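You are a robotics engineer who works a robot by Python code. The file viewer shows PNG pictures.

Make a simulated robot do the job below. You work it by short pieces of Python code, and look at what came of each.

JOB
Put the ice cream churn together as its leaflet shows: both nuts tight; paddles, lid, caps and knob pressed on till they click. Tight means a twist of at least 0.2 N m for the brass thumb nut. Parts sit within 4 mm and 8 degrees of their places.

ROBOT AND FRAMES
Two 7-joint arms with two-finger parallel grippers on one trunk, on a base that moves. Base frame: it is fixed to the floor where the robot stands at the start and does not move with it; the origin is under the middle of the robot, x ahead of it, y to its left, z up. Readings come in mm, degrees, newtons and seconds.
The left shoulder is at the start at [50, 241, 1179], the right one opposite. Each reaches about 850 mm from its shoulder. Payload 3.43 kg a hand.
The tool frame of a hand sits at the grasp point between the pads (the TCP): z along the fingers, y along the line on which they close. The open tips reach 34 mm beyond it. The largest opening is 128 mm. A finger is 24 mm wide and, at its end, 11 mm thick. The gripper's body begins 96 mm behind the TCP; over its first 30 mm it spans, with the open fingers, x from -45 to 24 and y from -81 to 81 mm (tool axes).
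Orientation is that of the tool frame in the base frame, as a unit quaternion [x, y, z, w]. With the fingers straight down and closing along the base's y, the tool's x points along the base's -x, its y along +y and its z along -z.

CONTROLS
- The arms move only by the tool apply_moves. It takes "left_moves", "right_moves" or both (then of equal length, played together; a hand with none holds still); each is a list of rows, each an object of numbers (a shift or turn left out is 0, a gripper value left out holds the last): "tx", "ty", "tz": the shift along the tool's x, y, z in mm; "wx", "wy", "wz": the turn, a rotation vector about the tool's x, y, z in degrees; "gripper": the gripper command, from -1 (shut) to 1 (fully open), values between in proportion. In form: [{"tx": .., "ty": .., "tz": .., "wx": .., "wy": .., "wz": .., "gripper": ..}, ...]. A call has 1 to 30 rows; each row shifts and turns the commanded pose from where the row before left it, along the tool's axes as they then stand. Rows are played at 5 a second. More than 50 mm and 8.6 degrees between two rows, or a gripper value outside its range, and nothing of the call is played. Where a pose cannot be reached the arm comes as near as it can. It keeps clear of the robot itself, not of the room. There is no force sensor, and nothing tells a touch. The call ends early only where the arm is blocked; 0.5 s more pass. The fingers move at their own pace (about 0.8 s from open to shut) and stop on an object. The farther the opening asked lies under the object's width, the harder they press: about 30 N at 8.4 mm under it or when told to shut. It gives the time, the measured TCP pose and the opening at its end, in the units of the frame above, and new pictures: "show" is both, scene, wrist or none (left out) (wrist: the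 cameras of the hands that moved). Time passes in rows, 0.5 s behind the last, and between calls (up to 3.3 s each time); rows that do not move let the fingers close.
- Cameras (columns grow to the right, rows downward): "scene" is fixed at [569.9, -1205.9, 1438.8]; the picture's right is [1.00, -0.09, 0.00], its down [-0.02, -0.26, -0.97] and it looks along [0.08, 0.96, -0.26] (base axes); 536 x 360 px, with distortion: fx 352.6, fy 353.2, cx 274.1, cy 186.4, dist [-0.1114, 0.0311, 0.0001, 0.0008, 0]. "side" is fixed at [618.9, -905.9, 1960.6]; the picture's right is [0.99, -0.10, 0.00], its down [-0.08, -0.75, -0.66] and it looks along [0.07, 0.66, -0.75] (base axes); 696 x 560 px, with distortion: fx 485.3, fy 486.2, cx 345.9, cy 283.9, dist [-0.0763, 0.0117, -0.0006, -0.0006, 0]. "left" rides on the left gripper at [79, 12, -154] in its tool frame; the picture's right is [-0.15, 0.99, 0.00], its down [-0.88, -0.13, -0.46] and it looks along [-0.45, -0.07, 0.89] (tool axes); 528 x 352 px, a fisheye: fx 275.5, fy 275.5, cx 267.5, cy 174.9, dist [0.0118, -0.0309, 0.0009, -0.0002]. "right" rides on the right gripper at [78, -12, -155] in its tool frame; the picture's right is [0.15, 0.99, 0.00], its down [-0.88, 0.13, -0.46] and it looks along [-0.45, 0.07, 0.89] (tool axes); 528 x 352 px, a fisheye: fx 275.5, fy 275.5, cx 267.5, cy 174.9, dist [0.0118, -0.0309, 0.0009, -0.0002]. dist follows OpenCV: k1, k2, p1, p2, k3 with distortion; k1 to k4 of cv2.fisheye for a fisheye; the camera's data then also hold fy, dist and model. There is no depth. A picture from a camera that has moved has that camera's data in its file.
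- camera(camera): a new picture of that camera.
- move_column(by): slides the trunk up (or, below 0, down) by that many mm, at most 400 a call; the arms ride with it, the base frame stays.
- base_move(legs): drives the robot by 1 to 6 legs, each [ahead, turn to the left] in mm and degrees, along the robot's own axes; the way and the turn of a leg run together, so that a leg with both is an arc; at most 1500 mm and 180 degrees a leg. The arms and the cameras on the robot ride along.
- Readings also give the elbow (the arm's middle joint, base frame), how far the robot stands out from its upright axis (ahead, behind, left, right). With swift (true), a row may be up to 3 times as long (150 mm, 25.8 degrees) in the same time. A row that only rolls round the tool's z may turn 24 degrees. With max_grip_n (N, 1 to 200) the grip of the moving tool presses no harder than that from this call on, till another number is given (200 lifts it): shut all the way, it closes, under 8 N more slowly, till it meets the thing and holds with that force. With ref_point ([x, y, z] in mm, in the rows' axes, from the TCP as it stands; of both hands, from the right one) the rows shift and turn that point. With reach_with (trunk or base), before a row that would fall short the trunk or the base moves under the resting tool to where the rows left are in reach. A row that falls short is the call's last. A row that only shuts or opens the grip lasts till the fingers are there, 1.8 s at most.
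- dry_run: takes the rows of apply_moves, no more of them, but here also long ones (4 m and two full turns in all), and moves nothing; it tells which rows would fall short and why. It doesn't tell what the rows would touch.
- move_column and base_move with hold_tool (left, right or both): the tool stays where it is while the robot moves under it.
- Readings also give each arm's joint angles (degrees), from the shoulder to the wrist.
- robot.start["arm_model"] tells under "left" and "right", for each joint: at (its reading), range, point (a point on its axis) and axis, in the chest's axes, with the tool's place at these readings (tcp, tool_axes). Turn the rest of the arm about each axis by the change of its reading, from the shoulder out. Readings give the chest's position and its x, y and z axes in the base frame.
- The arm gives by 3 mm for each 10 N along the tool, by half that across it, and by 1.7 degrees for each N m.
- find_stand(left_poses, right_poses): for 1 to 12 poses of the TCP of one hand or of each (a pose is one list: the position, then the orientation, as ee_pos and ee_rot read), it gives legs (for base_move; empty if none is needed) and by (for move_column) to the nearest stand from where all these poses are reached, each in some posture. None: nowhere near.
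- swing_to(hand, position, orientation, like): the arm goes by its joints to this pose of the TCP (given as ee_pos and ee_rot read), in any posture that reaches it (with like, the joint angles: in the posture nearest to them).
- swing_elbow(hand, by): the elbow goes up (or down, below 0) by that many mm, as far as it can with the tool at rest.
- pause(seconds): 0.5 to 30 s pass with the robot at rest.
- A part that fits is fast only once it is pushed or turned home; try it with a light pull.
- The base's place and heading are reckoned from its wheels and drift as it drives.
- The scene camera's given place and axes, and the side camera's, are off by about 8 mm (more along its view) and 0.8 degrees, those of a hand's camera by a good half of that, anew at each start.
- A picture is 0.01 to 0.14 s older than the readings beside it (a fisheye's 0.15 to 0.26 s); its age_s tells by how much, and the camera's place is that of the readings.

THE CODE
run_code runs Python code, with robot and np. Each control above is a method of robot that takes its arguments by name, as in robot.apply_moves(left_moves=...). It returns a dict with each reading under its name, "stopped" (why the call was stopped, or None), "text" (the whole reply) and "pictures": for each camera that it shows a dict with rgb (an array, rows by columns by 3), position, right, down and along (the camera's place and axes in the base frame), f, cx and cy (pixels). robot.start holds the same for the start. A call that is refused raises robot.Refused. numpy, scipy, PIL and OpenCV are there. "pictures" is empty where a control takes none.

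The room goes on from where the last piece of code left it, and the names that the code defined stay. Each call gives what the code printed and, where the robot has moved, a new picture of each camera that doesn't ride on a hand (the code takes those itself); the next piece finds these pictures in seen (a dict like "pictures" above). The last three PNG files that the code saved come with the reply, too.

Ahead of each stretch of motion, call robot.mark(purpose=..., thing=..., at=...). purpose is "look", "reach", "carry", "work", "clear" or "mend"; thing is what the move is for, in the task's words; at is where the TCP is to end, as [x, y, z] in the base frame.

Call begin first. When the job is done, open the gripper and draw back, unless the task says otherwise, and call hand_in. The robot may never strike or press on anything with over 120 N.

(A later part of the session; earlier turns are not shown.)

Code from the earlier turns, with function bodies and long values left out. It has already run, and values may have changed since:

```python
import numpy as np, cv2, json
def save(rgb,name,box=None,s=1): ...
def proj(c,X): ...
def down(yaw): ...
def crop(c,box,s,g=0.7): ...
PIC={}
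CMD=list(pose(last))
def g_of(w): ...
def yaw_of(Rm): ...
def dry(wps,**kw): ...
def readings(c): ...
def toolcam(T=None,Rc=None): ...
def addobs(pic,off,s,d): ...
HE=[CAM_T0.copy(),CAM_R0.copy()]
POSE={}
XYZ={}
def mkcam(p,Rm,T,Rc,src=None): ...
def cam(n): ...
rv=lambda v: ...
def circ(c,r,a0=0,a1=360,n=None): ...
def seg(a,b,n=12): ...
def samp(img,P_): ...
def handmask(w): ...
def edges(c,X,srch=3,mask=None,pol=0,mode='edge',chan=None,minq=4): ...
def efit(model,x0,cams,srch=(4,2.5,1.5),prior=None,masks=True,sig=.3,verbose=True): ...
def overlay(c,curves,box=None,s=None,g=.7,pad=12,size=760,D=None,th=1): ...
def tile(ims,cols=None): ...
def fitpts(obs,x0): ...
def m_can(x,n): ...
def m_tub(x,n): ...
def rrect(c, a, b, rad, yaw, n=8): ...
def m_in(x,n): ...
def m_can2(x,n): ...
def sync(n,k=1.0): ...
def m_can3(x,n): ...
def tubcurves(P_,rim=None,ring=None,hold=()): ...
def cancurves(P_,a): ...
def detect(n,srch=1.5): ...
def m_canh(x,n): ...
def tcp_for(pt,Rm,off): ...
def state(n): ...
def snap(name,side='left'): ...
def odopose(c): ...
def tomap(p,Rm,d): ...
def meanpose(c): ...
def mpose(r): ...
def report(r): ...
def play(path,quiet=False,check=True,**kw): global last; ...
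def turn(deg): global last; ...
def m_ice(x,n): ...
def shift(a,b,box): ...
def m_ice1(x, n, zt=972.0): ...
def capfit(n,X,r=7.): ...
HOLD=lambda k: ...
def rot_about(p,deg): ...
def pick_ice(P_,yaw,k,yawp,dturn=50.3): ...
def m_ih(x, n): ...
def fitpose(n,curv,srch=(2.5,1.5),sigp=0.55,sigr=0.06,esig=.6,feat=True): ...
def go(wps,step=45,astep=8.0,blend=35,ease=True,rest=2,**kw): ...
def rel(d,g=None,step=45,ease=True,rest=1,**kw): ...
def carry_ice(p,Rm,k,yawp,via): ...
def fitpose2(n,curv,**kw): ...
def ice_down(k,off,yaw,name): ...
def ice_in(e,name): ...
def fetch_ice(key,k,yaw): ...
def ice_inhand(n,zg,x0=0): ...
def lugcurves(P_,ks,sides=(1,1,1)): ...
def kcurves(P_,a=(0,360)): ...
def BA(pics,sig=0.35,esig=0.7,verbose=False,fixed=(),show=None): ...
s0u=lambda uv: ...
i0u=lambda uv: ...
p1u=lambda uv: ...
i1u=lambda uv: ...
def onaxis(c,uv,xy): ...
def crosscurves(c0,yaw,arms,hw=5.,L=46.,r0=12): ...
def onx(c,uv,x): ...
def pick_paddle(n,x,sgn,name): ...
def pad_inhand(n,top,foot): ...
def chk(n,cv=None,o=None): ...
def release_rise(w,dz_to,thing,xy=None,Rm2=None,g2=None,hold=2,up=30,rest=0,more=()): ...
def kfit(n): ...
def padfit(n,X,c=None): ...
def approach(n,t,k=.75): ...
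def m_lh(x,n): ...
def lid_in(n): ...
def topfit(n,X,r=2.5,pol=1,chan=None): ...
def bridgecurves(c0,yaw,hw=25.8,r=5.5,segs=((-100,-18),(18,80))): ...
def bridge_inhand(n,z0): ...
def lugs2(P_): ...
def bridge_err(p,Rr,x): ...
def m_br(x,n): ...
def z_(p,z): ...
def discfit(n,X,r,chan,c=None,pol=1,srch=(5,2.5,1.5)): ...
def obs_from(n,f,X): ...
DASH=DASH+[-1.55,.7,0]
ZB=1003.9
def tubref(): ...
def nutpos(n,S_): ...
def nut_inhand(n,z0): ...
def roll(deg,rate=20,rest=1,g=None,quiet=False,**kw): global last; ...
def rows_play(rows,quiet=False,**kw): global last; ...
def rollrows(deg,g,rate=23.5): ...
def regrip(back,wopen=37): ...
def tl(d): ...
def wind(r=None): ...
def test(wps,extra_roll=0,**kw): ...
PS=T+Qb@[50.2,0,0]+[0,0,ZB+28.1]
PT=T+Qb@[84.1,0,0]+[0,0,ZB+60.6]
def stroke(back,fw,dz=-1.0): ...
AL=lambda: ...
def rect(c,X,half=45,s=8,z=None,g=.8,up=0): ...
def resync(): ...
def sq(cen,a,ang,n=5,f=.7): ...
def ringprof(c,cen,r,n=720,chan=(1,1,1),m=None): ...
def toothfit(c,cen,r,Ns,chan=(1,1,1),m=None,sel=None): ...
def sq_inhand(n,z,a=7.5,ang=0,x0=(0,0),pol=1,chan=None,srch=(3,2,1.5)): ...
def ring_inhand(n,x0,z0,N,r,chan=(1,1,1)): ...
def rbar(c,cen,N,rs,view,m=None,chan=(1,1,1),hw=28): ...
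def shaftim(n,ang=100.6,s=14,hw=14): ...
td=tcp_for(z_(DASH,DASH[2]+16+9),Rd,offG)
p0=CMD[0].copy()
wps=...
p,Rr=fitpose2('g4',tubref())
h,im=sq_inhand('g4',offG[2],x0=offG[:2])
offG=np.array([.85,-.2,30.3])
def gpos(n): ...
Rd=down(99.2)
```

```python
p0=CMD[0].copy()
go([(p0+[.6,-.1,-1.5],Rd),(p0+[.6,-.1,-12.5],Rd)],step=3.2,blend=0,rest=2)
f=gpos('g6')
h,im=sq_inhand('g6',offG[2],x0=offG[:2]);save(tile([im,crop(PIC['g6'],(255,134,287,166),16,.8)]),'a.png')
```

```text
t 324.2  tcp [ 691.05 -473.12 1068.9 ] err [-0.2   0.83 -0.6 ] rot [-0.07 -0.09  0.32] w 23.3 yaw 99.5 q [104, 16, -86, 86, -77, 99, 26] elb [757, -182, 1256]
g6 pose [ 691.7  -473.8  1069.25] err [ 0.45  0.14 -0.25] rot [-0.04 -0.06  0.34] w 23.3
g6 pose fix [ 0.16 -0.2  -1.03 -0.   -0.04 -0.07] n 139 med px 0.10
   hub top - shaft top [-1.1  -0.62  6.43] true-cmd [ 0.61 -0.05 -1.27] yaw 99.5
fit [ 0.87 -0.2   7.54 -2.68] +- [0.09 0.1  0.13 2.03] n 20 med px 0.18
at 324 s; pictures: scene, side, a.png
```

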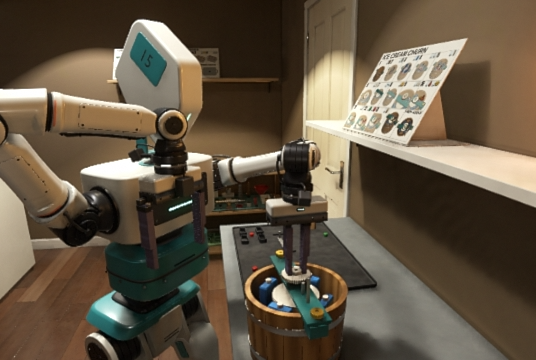

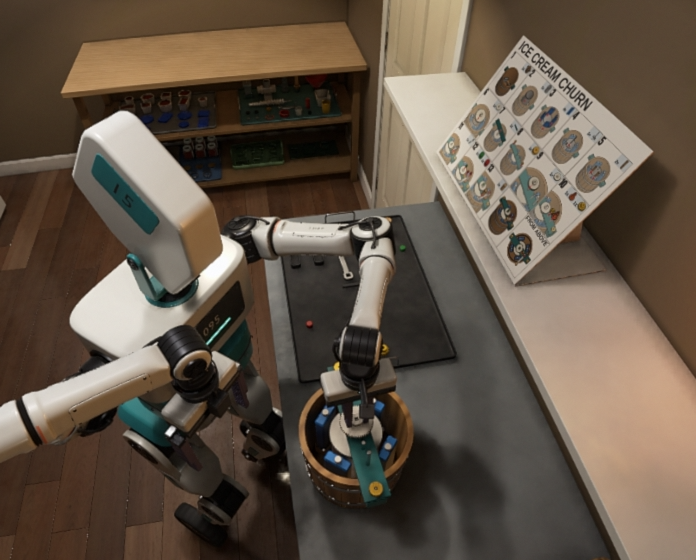

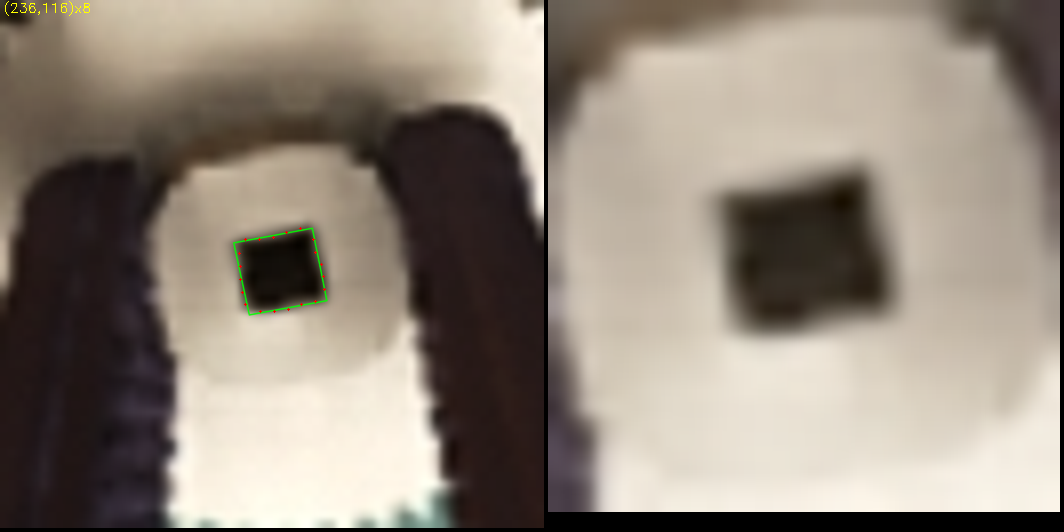

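```python
p0=CMD[0].copy()
go([(p0+[1.0,.55,-.5],Rd),(p0+[1.0,.55,-7],Rd)],step=2.2,blend=0,rest=2)
f=gpos('g7')
h,im=sq_inhand('g7',offG[2],x0=offG[:2]);save(tile([im,crop(PIC['g7'],(255,134,287,166),16,.8)]),'a.png')
```

```text
t 325.9  tcp [ 693.54 -474.43 1061.2 ] err [ 1.29 -1.04 -1.3 ] rot [ 0.09 -0.07  0.32] w 23.3 yaw 99.5 q [104, 16, -87, 87, -77, 98, 26] elb [758, -183, 1251]
g7 pose [ 692.81 -473.48 1061.56] err [ 0.57 -0.09 -0.94] rot [ 0.1  -0.08  0.36] w 23.3
g7 pose fix [ 0.1   0.33 -0.37 -0.01 -0.04 -0.08] n 138 med px 0.10
   hub top - shaft top [-0.03  0.28 -0.62] true-cmd [ 0.67  0.24 -1.32] yaw 99.5
fit [ 0.88 -0.25  7.72 -3.66] +- [0.09 0.09 0.13 1.97] n 20 med px 0.17
at 326 s; pictures: scene, side, a.png
```

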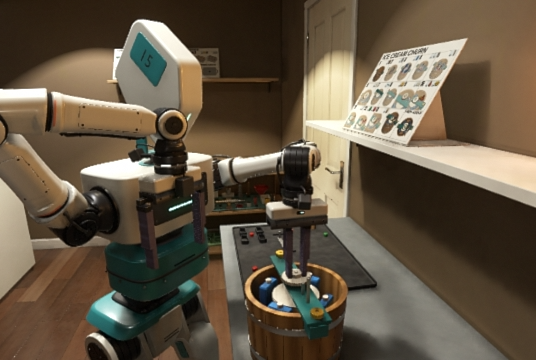

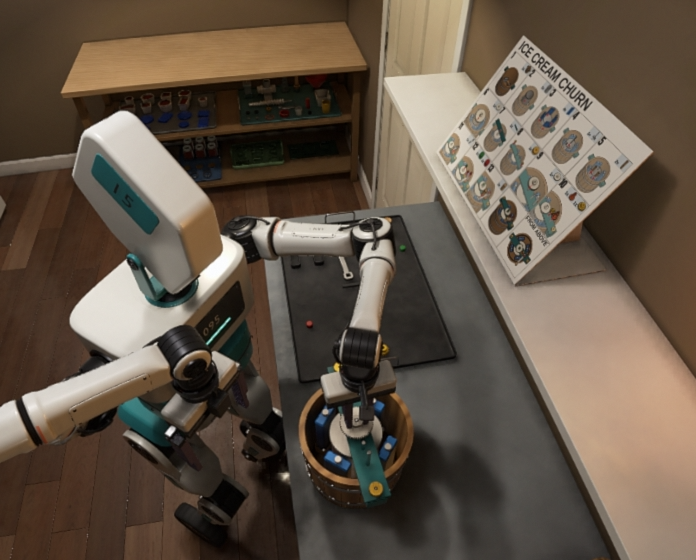

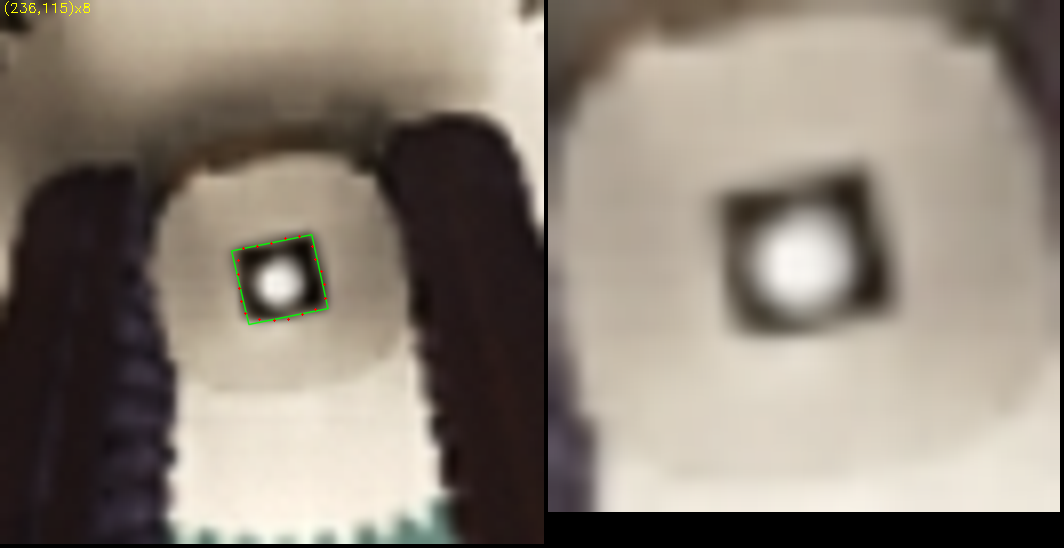

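```python
rel([0,0,-12.6],step=3.5,rest=2)
f=gpos('g8');print('gear bottom - bridge top',DASH[2]+f[2]-16-ZB)
h,im=sq_inhand('g8',offG[2],x0=offG[:2]);save(crop(PIC['g8'],(200,60,340,200),6,.9),'a.png')
I=XYZ['idler'];ims=[]
for n in PIC:
    try: c=cam(n)
    except: continue
    u=proj(c,I);d=np.linalg.norm(I-c['position'])
    if 10<u[0]<518 and 6<u[1]<345 and (I-c['position'])@c['along']>0 and d<400 and handmask(PIC[n]['w'])[int(u[1]),int(u[0])]==0:
        ims.append((round(d),n))
ims.sort();print(ims)
save(tile([rect(cam(n),I,26,7,g=.9) for d,n in ims[:8]],4),'b.png')
```

```text
t 327.7  tcp [ 692.64 -473.82 1049.7 ] err [ 0.39 -0.43 -0.2 ] rot [-0.07 -0.09  0.32] w 23.3 yaw 99.5 q [103, 16, -87, 88, -78, 97, 26] elb [763, -182, 1246]
g8 pose [ 692.18 -473.28 1049.55] err [-0.07  0.11 -0.35] rot [-0.03 -0.1   0.33] w 23.3
g8 pose fix [-0.18 -0.24  0.29 -0.   -0.03 -0.05] n 138 med px 0.10
   hub top - shaft top [ -0.94  -0.14 -11.96] true-cmd [-0.25 -0.13 -0.06] yaw 99.5
gear bottom - bridge top -0.35717036826770254
fit [ 1.02 -0.18  7.75 -2.9 ] +- [0.11 0.09 0.15 1.98] n 20 med px 0.18
[(255, 'b1'), (256, 'b2'), (279, 'q1'), (281, 'b0'), (283, 'b3'), (287, 'n1'), (289, 'c1'), (292, 'p1'), (303, 'q0'), (307, 'n0'), (318, 'p0'), (349, 't3'), (367, 'd1')]
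at 328 s; pictures: scene, side, a.png, b.png
```

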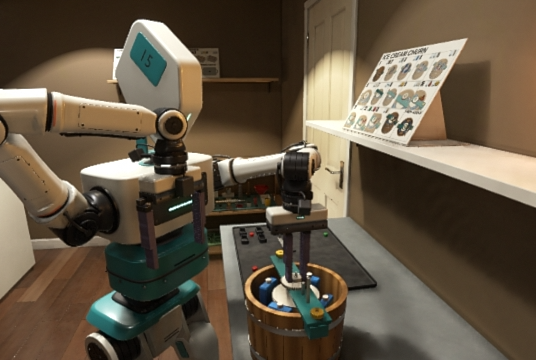

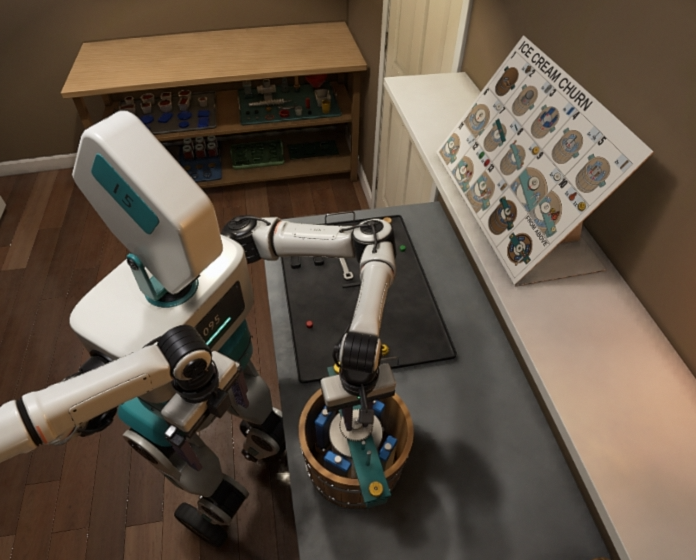

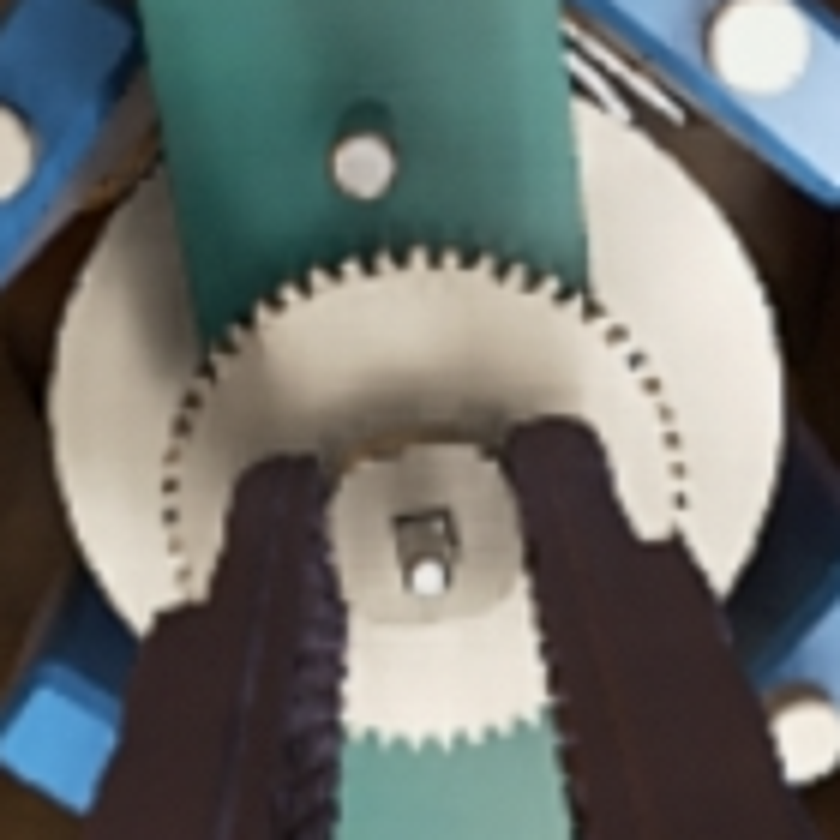

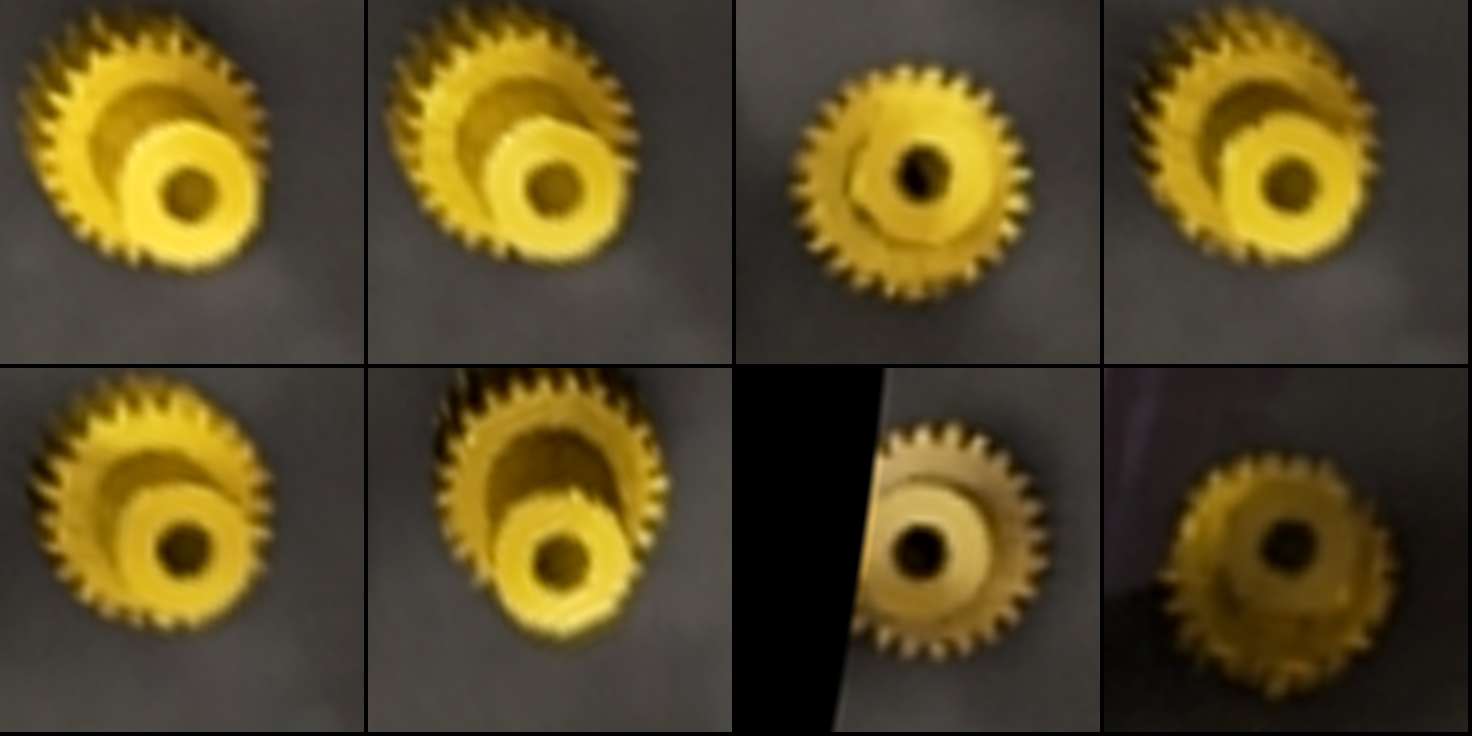

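```python
tc=toolcam(*HE);tc['rgb']=PIC['g8']['rgb']
p,Rr=POSE['g8'];Gw=p+Rr@offG;print('gear centre',Gw)
print(toothfit(cam('g8'),z_(Gw,Gw[2]-9.3),34.2,[51],m=handmask(PIC['g8']['w']),sel=lambda a:abs((a+81+180)%360-180)<45))
p0=CMD[0].copy();Ri=down(52);hov=z_(I,897)
wps=[(p0+[0,0,28],CMD[1],g_of(35)),(np.array([752,-345,1068.]),down(85),None),(hov+[-6,-22,45],down(56),g_of(36)),(hov,Ri,None)]
print(dry(wps,blend=22))
robot.mark(purpose='clear',thing='big white gear',at=[float(v) for v in p0+[0,0,28]])
rows_play([dict(gripper=float(g_of(35)))],quiet=True)
robot.mark(purpose='reach',thing='yellow idler gear',at=[float(v) for v in z_(I,869)])
go(wps,blend=22)
c=state('y0')
save(crop(c,(0,0,528,352),2,.8),'a.png');save(rect(cam('y0'),I,26,12,g=.9),'b.png')
```

```text
gear centre [ 692.41 -474.34 1019.54]
[(np.float64(103.48751589135185), 51, np.float64(-2.5881414794032263))]
11 rows: every row is in reach
True
t 331.2  tcp [ 805.87 -177.5   897.1 ] err [0.19 0.26 0.1 ] rot [-0.1   0.21  0.17] w 35.1 yaw 52.2 q [83, 74, -92, 118, -95, 84, -49] elb [724, 112, 1167]
y0 pose [ 806.22 -177.28  896.37] err [ 0.54  0.48 -0.63] rot [-0.1   0.19  0.08] w 35.1
at 331 s; pictures: scene, side, a.png, b.png
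```

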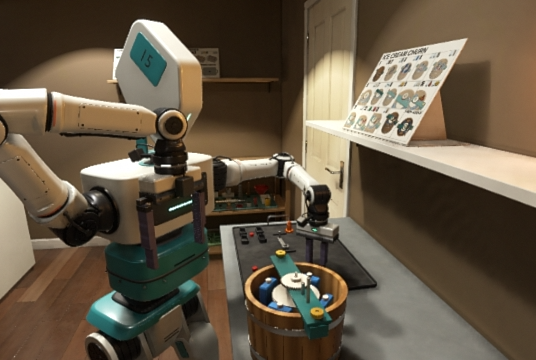

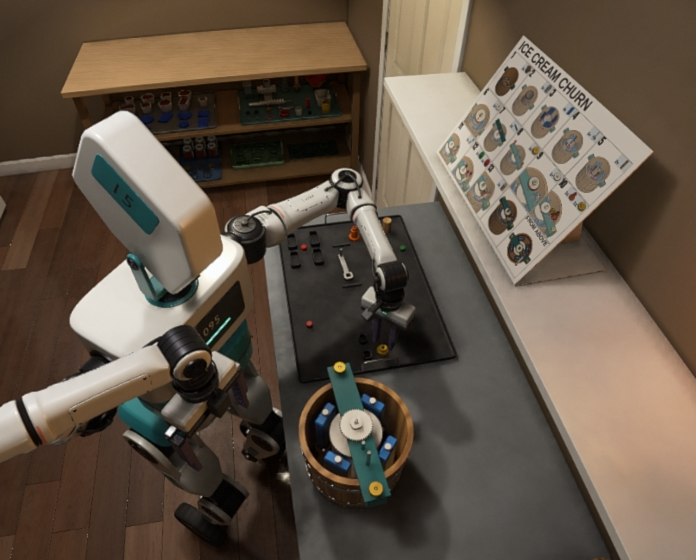

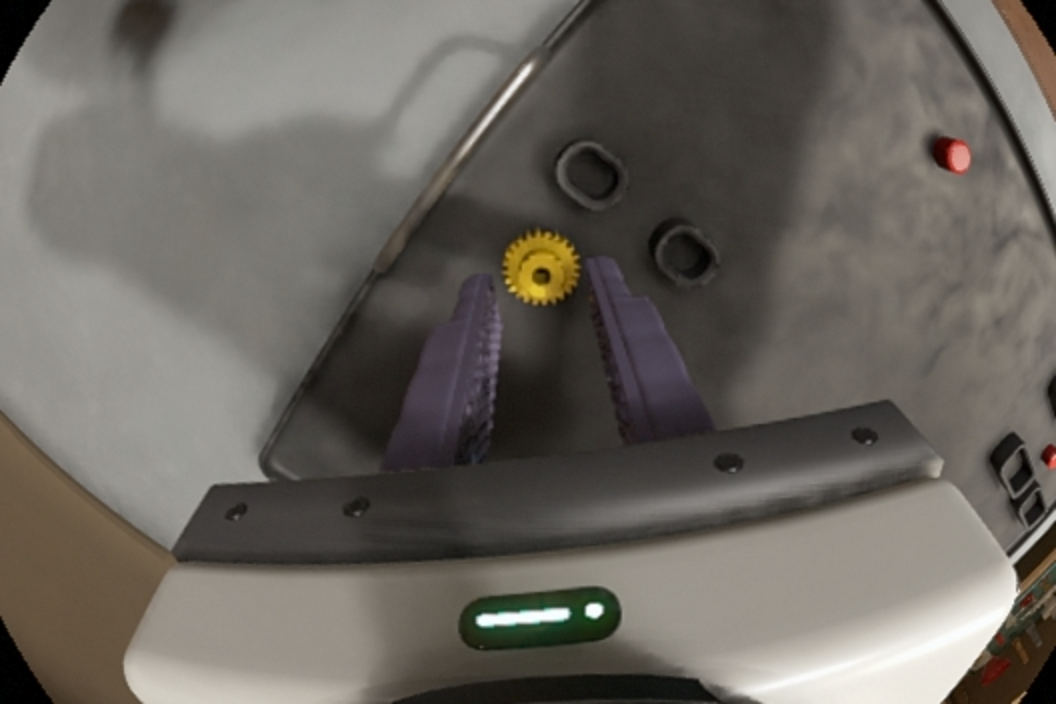

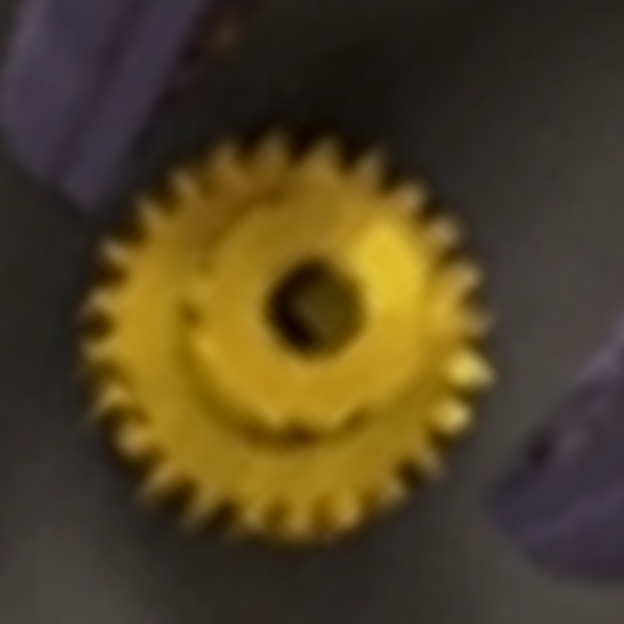

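```python
YC=(1,1,-.5)
x,im=discfit('y0',I,3.9,YC,pol=-1,srch=(3,2,1.5));print(x)
Ic=np.array([x[0],x[1],I[2]]);c=cam('y0');res=[]
for z in np.arange(826,832,.5):
    for r in(16,16.5,17):
        o=toothfit(c,z_(Ic,z),r,range(21,30),chan=YC)[0];res.append((round(o[0],1),o[1],round(o[2],2),z,r))
print(sorted(res)[::-1][:4])
t=approach('y0',z_(Ic,869.0),k=.7)
go([(t+[0,0,7],Ri,g_of(33)),(t,Ri)],step=12,blend=0)
c=state('y1');p,Rr=meanpose(c);e=Rr.T@(Ic-p);print('expected',e)
def hole_inhand(n,z,r,chan,x0=(0,0),pol=1):
    tc=toolcam(*HE);tc['rgb']=PIC[n]['rgb']
    return discfit(n,(x0[0],x0[1],z),r,chan,c=tc,pol=pol,srch=(3,2,1.5))
h,im=hole_inhand('y1',e[2],3.9,YC,e[:2]);print(h);save(im,'a.png')
```

```text
[ 806.05 -177.56    3.99]
[(np.float64(26.7), 24, np.float64(3.9), np.float64(828.0), 16), (np.float64(26.2), 24, np.float64(3.86), np.float64(828.5), 16), (np.float64(26.1), 24, np.float64(3.93), np.float64(827.5), 16), (np.float64(25.5), 24, np.float64(3.87), np.float64(828.0), 16.5)]
t 332.7  tcp [ 805.77 -176.9   869.3 ] err [ 0.1   1.   -0.14] rot [-0.   -0.26  0.07] w 33.6 yaw 52.1 q [80, 74, -93, 118, -99, 80, -49] elb [727, 114, 1158]
y1 pose [ 805.69 -177.31  869.33] err [ 0.01  0.6  -0.11] rot [-0.01 -0.28  0.05] w 33.6
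expected [ 0.07 -0.32 31.77]
[ 0.01 -1.16  4.01]
at 333 s; pictures: scene, side, a.png
```

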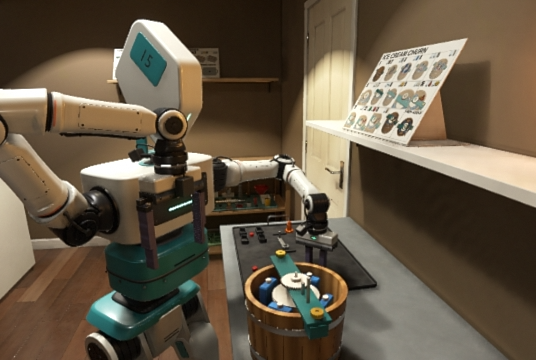

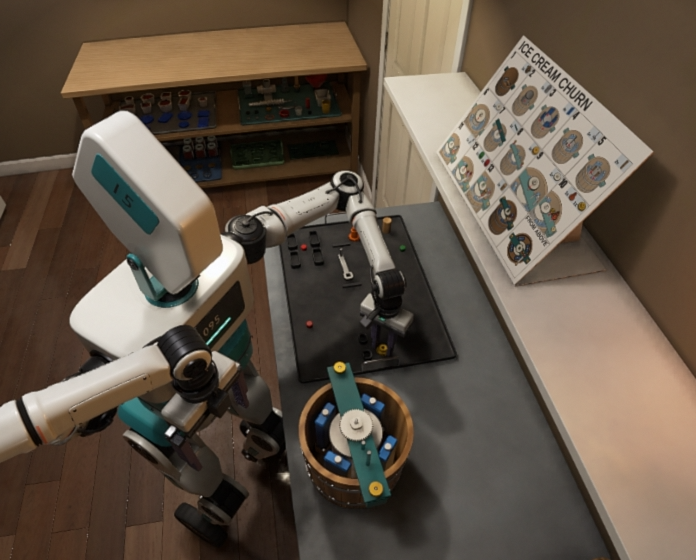

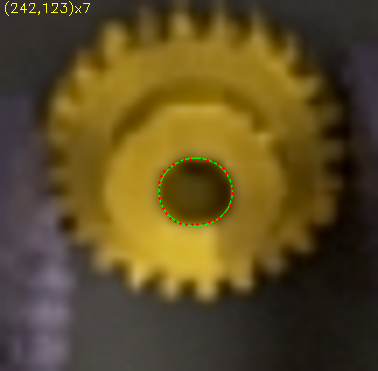

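```python
gI=float(g_of(11))
rows_play([dict(tx=0.,ty=-.8,tz=1.0,gripper=float(g_of(26))),dict(gripper=gI)])
c=state('y2');p,Rr=meanpose(c);zt=p[2]-I[2]
h,im=hole_inhand('y2',zt,4,YC,(0,-.2));print(h,zt)
tc=toolcam(*HE);tc['rgb']=PIC['y2']['rgb']
def phase_inhand(n,x0,z,N,r,chan,sel=None):
    tc=toolcam(*HE);tc['rgb']=PIC[n]['rgb'];m=handmask(PIC[n]['w'])
    return sorted([(round(o[0],1),round(o[2],2),dz) for dz in np.arange(-2,2.1,.5) for o in [toothfit(tc,(x0[0],x0[1],z+dz),r,[N],chan=chan,m=m if sel is None else None,sel=sel)[0]]])[::-1][:3]
fb=lambda a:(abs((a+180)%360-180)<35)|(abs(a-180)<25)
print(phase_inhand('y2',h,zt+9.4,24,16.2,YC,fb))
save(tile([im,rect(tc,(h[0],h[1],zt+9.4),24,9,g=.8)]),'a.png')
```

```text
t 333.4  tcp [ 806.08 -175.1   867.3 ] err [-0.22  3.29 -1.14] rot [-0.   -0.26  0.07] w 18.9 yaw 52.1 q [80, 74, -93, 117, -99, 80, -49] elb [728, 111, 1160]
y2 pose [ 806.14 -175.96  867.97] err [-0.17  2.44 -0.47] rot [ 0.02 -0.25  0.09] w 18.9
[ 0.97 -0.12  4.03] 30.411165335081478
[(np.float64(30.6), np.float64(3.25), np.float64(0.5)), (np.float64(30.5), np.float64(3.2), np.float64(1.0)), (np.float64(29.9), np.float64(3.29), np.float64(0.0))]
at 333 s; pictures: scene, side, a.png
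```

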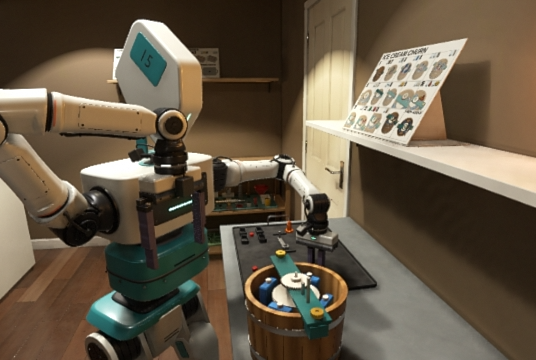

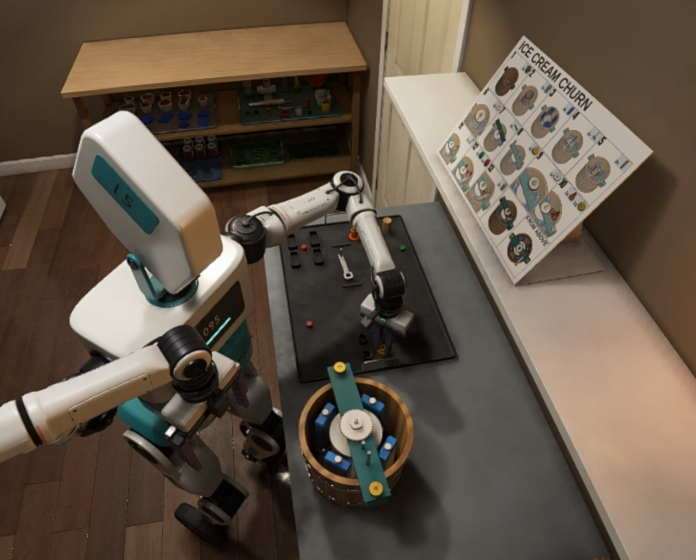

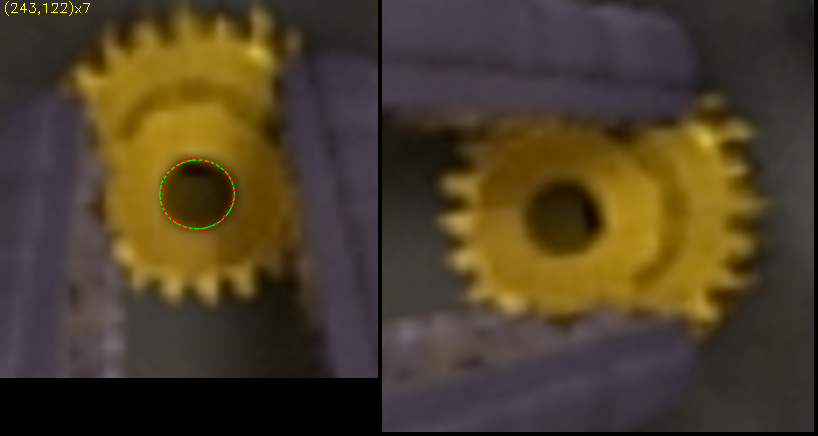

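```python
offI=np.array([.9,-.12,30.6]);Rd=down(92);ti=tcp_for(z_(PS,PS[2]+15.5+8),Rd,offI)
robot.mark(purpose='carry',thing='yellow idler gear',at=[float(v) for v in tcp_for(z_(PS,ZB+15.5),Rd,offI)])
p0=CMD[0].copy()
wps=[(p0+[0,0,45],CMD[1]),(np.array([782,-265,1040.]),down(68)),(np.array([750,-380,1092.]),down(80)),(ti+[8,18,8],down(91)),(ti,Rd)]
go(wps,blend=22,rest=2)
def ipos(n):
    c=state(n);p,Rr=fitpose2(n,tubref());h,im=hole_inhand(n,offI[2],4,YC,offI[:2]);f=p+Rr@np.r_[h[:2],offI[2]]-PS;print('   inhand',h,'hub top - pin top',f,'true-cmd',p-CMD[0],'yaw %.1f'%yaw_of(Rr));return f
f=ipos('y3')
c=cam('y3');print(topfit('y3',PT,3.3),PT)
print(phase_inhand('y3',offI,offI[2]+9.4,24,16.2,YC,fb))
save(overlay(c,[X for X,o in tubref()]+[circ(DASH,2.7),circ(PS,3.3),circ(PT,3.3)],box=(130,0,410,260),s=4),'a.png')
```

```text
t 336.5  tcp [ 699.59 -522.36 1084.8 ] err [-0.68  0.79 -1.3 ] rot [ 0.   -0.16  0.14] w 18.9 yaw 92.1 q [106, 7, -86, 71, -77, 100, 13] elb [732, -228, 1264]
y3 pose [ 698.79 -522.88 1085.1 ] err [-1.48  0.27 -1.  ] rot [ 0.02 -0.14  0.16] w 18.9
y3 pose fix [-0.23  1.27  0.92 -0.   -0.02 -0.08] n 155 med px 0.13
   inhand [ 1.1  -0.12  4.13] hub top - pin top [-1.62  1.35 23.42] true-cmd [-1.71  1.54 -0.08] yaw 92.1
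[ 705.84 -557.28    3.17] [ 705.66 -557.54 1064.5 ]
[(np.float64(5.9), np.float64(7.4), np.float64(2.0)), (np.float64(5.4), np.float64(7.13), np.float64(1.5)), (np.float64(5.0), np.float64(6.85), np.float64(1.0))]
at 337 s; pictures: scene, side, a.png
```

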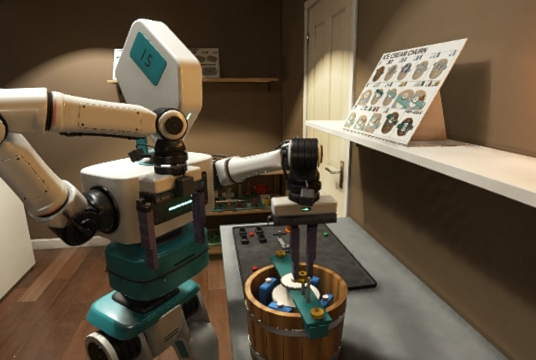

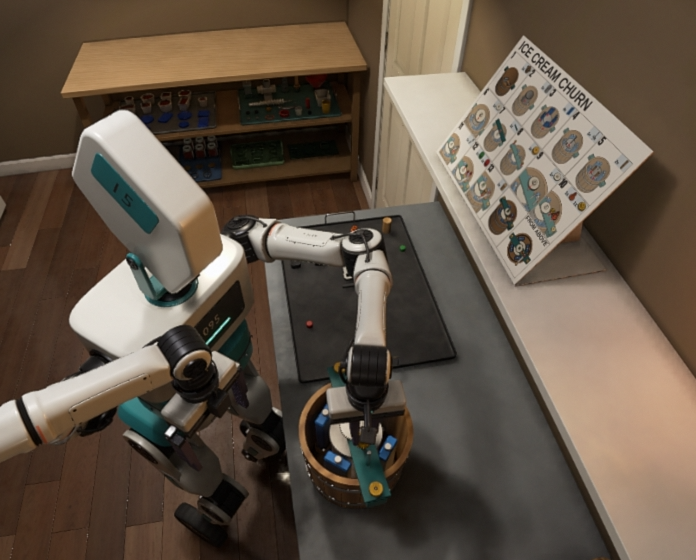

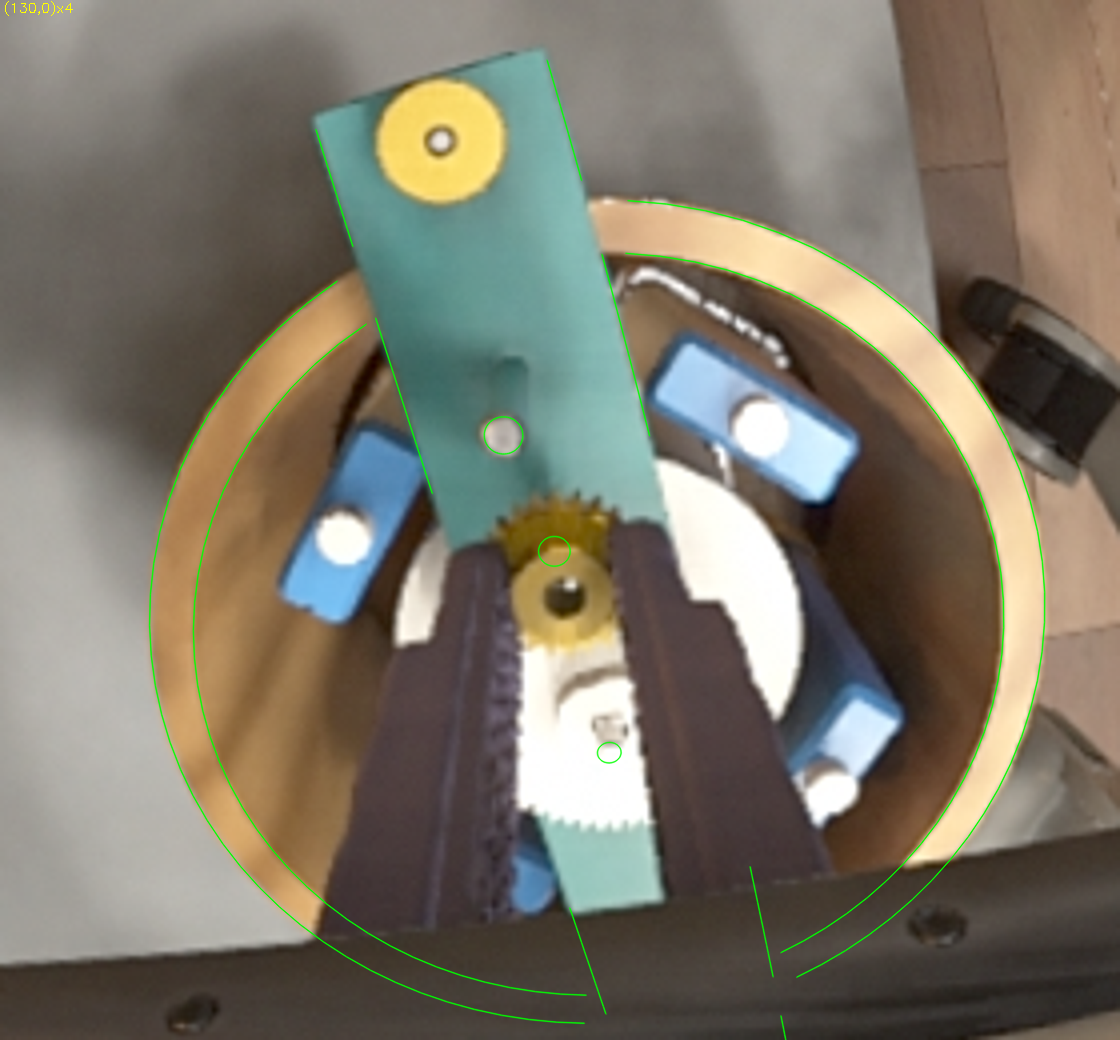

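```python
Y2=(1,0,-1)
print(phase_inhand('y3',offI,offI[2]+9.4,24,16.2,Y2,fb))
c=cam('y3');xd=topfit('y3',DASH,2.6,pol=0);print(xd)
print([toothfit(c,(gx,gy,1010.3),34.2,[51],sel=lambda a:abs(a-103)<14) for gx,gy in((692.4,-474.3),(693.3,-474.2))])
p0=CMD[0].copy()
go([(p0+[1.35,-1.1,-4.5],Rd)],step=4,rest=2)
f=ipos('y4')
p0=CMD[0].copy();d=-.75*f[:2]
if np.abs(f[:2]).max()<1.6:
    go([(p0+[d[0],d[1],-1.5],Rd),(p0+[d[0],d[1],-(f[2]+6)],Rd)],step=4.5,blend=0,rest=2)
    f=ipos('y5')
    save(crop(PIC['y5'],(230,110,310,190),10,.9),'a.png')
```

```text
[(np.float64(3.9), np.float64(3.6), np.float64(2.0)), (np.float64(3.9), np.float64(3.49), np.float64(1.5)), (np.float64(3.9), np.float64(3.39), np.float64(1.0))]
[ 692.95 -471.69    3.97]
[[(np.float64(35.67421389607873), 51, np.float64(-3.4945267179594794))], [(np.float64(40.615620820452364), 51, np.float64(-1.9678962271307876))]]
t 337.6  tcp [ 700.79 -522.77 1080.8 ] err [-0.83  1.48 -0.8 ] rot [ 0.   -0.16  0.14] w 18.9 yaw 92.1 q [105, 6, -86, 70, -78, 100, 12] elb [734, -229, 1261]
y4 pose [ 700.6  -524.05 1080.9 ] err [-1.02  0.2  -0.7 ] rot [ 0.   -0.17  0.14] w 18.9
y4 pose fix [-0.36  0.32 -0.5  -0.01 -0.03 -0.12] n 151 med px 0.12
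   inhand [ 1.07 -0.12  4.08] hub top - pin top [ 0.08 -0.75 17.8 ] true-cmd [-1.38  0.52 -1.2 ] yaw 92.0
t 339.5  tcp [ 700.4  -521.36 1056.5 ] err [-1.16  2.32 -1.3 ] rot [0.   0.   0.14] w 18.9 yaw 92.1 q [103, 8, -88, 73, -79, 98, 13] elb [740, -224, 1248]
y5 pose [ 700.62 -522.6  1057.16] err [-0.94  1.09 -0.64] rot [ 0.01 -0.03  0.14] w 18.9
y5 pose fix [ 0.05  0.16  0.11 -0.02 -0.04 -0.11] n 149 med px 0.14
   inhand [-0.15  0.28  4.95] hub top - pin top [-0.    1.73 -5.33] true-cmd [-0.89  1.24 -0.53] yaw 92.0
at 340 s; pictures: scene, side, a.png
```

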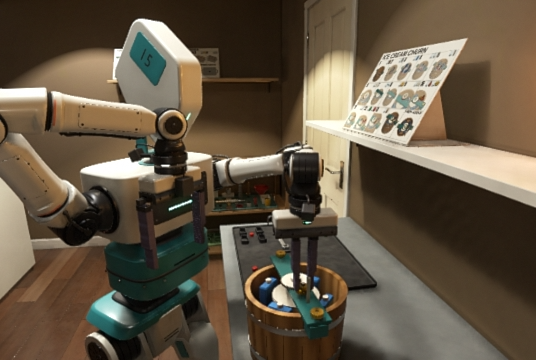

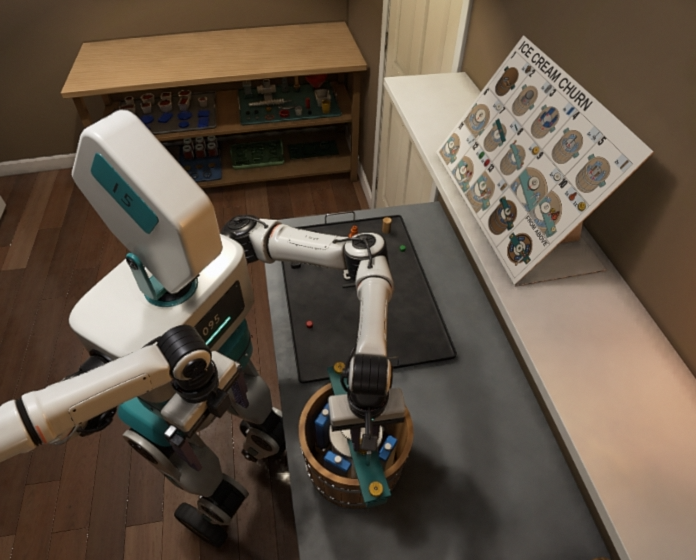

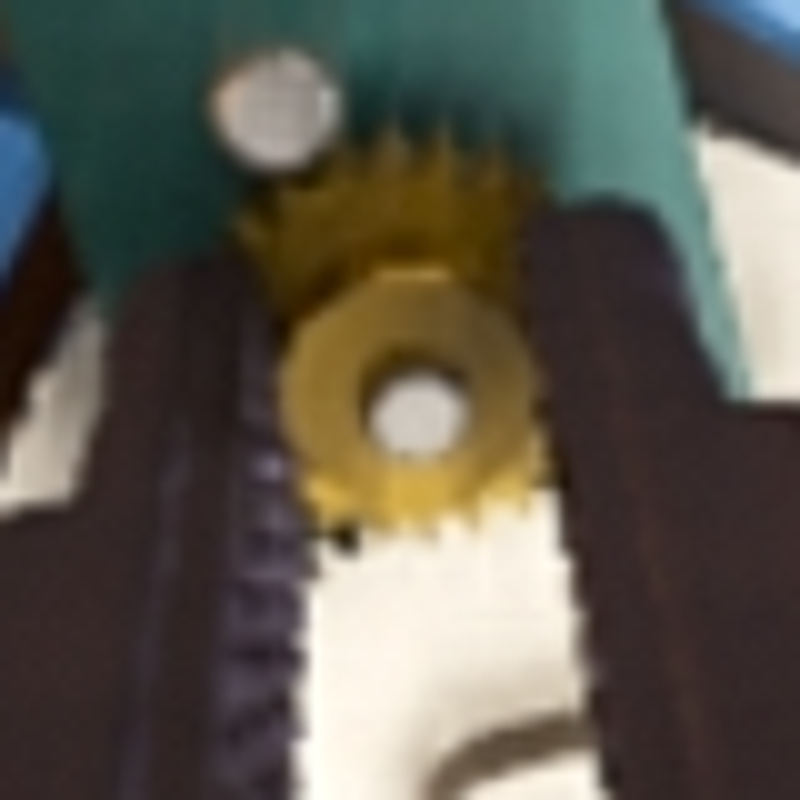

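```python
def ipos2(n):
    c=state(n);p,Rr=fitpose2(n,tubref());f=p+Rr@offI-PS;print('   hub top - pin top',f,'bottom - bridge %.1f'%(PS[2]+f[2]-15.5-ZB),'true-cmd',p-CMD[0],'yaw %.1f'%yaw_of(Rr));return f
p0=CMD[0].copy()
go([(p0+[0,-.6,-.8],Rd),(p0+[0,-.6,-4.2],Rd)],step=2,blend=0,rest=2)
f=ipos2('y6')
if (POSE['y6'][0]-CMD[0])[2]<.9:
    rel([0,0,-4.3],step=2.5,rest=2)
    f=ipos2('y7')
save(crop(PIC['y7' if 'y7' in PIC else 'y6'],(230,110,310,190),10,.9),'a.png')
```

```text
t 340.8  tcp [ 702.3  -521.77 1052.9 ] err [ 0.74  2.51 -0.7 ] rot [0.24 0.08 0.14] w 18.9 yaw 92.1 q [102, 7, -88, 72, -79, 98, 13] elb [735, -226, 1246]
y6 pose [ 701.58 -522.33 1053.24] err [ 0.03  1.96 -0.36] rot [0.23 0.05 0.11] w 18.9
y6 pose fix [-1.   -0.52 -0.04 -0.02 -0.04 -0.14] n 146 med px 0.20
   hub top - pin top [ 0.31  0.42 -9.4 ] bottom - bridge 3.2 true-cmd [-0.97  1.44 -0.4 ] yaw 92.0
t 342.1  tcp [ 701.69 -523.17 1050.1 ] err [0.13 1.11 0.8 ] rot [ 0.24 -0.08  0.14] w 18.9 yaw 92.1 q [102, 7, -88, 73, -79, 97, 13] elb [740, -230, 1247]
y7 pose [ 701.31 -522.99 1050.76] err [-0.25  1.3   1.46] rot [ 0.14 -0.01  0.12] w 18.9
y7 pose fix [-0.79  0.18 -0.79 -0.02 -0.03 -0.13] n 146 med px 0.12
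   hub top - pin top [  0.27   0.4  -12.63] bottom - bridge -0.0 true-cmd [-1.04  1.48  0.67] yaw 92.0
at 342 s; pictures: scene, side, a.png
```

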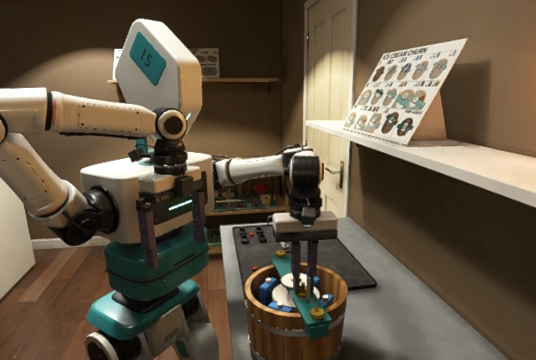

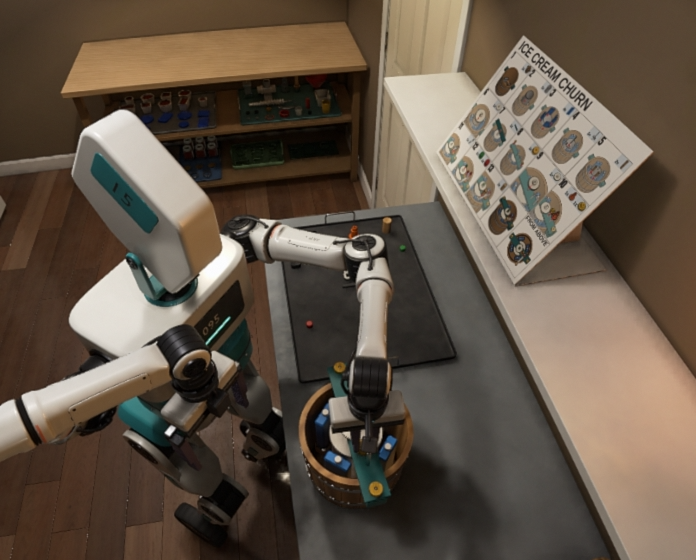

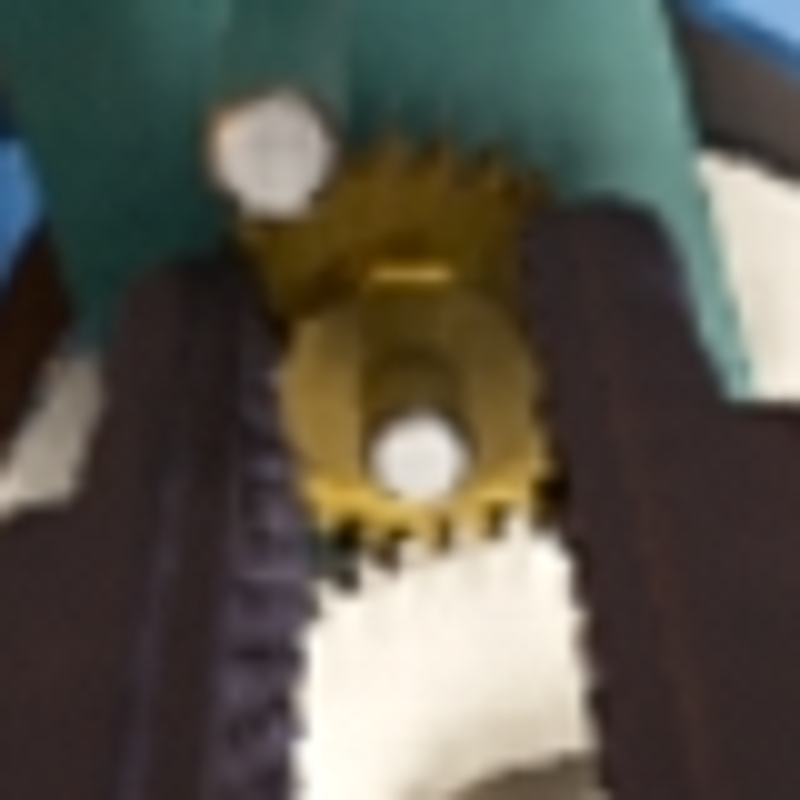

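```python
P_=XYZ['pinion'];ims=[]
for n in PIC:
    try: c=cam(n)
    except: continue
    u=proj(c,P_);d=np.linalg.norm(P_-c['position'])
    if 4<u[0]<524 and 6<u[1]<345 and (P_-c['position'])@c['along']>0 and d<420 and handmask(PIC[n]['w'])[int(u[1]),int(u[0])]==0:
        ims.append((round(d),n))
ims.sort();print(ims)
sel=[n for d,n in ims[:8]]
save(tile([rect(cam(n),P_,18,10,g=.8) for n in sel],4),'a.png')
def pm(n):
    c=cam(n);u=proj(c,z_(P_,848));return overlay(c,[circ(z_(P_,822.3),18),circ(z_(P_,828.3),18),circ(z_(P_,858),10),circ(P_,4)],box=(int(u[0])-30,int(u[1])-30,int(u[0])+30,int(u[1])+30),s=7,g=.8)
save(tile([pm(n) for n in sel],4),'b.png')
```

```text
[(309, 'g2'), (309, 'g3'), (319, 'g0'), (319, 'g1')]
at 342 s; pictures: a.png, b.png
```

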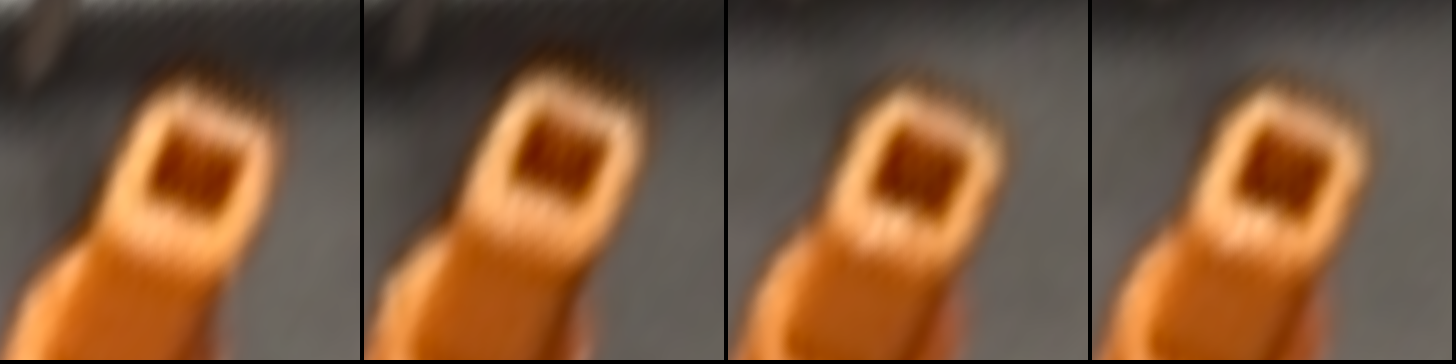

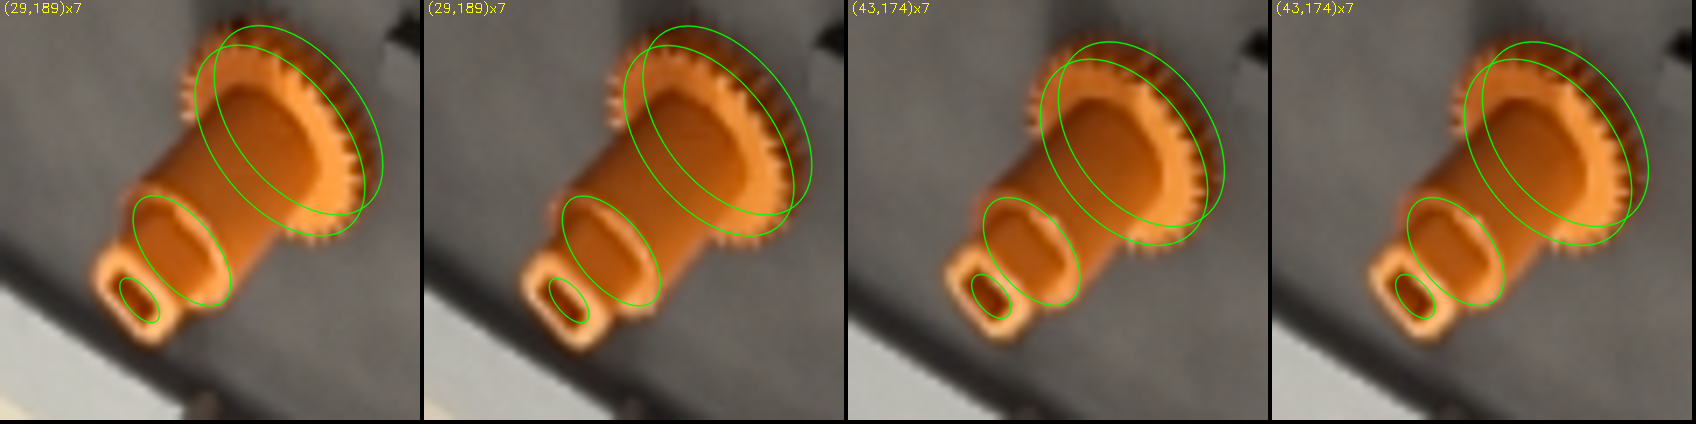

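```python
p,Rr=POSE['y7'];print('idler teeth at',(yaw_of(Rr)-3.25)%15)
p0=CMD[0].copy();Rp=down(70);hov=z_(P_,922)
wps=[(p0+[0,0,30],CMD[1],g_of(32)),(np.array([745,-400,1086.]),down(88),None),(np.array([785,-160,1040.]),down(80),None),(np.array([783,160,955.]),down(72),g_of(40)),(hov+[0,-22,10],Rp,None),(hov,Rp,None)]
if dry(wps,blend=22):
    robot.mark(purpose='clear',thing='yellow idler gear',at=[float(v) for v in p0+[0,0,30]])
    rows_play([dict(gripper=float(g_of(32)))],quiet=True)
    robot.mark(purpose='reach',thing='orange pinion',at=[float(v) for v in z_(P_,877)])
    go(wps,blend=22)
    c=state('o0')
    save(crop(c,(0,0,528,352),2,.8),'a.png');save(tile([rect(cam('o0'),P_,26,11,g=.9),rect(cam('o0'),z_(P_,828.3),26,11,g=.9)]),'b.png')
```

```text
idler teeth at 13.744929012954842
21 rows: every row is in reach
t 347.9  tcp [781.33 281.93 923.9 ] err [2.24 1.26 1.9 ] rot [0.   0.   0.17] w 39.0 yaw 70.2 q [98, 128, -95, 88, -95, 92, -114] elb [483, 237, 1152]
o0 pose [780.82 282.03 923.85] err [1.73 1.36 1.85] rot [0.02 0.06 0.21] w 39.0
at 348 s; pictures: scene, side, a.png, b.png
```

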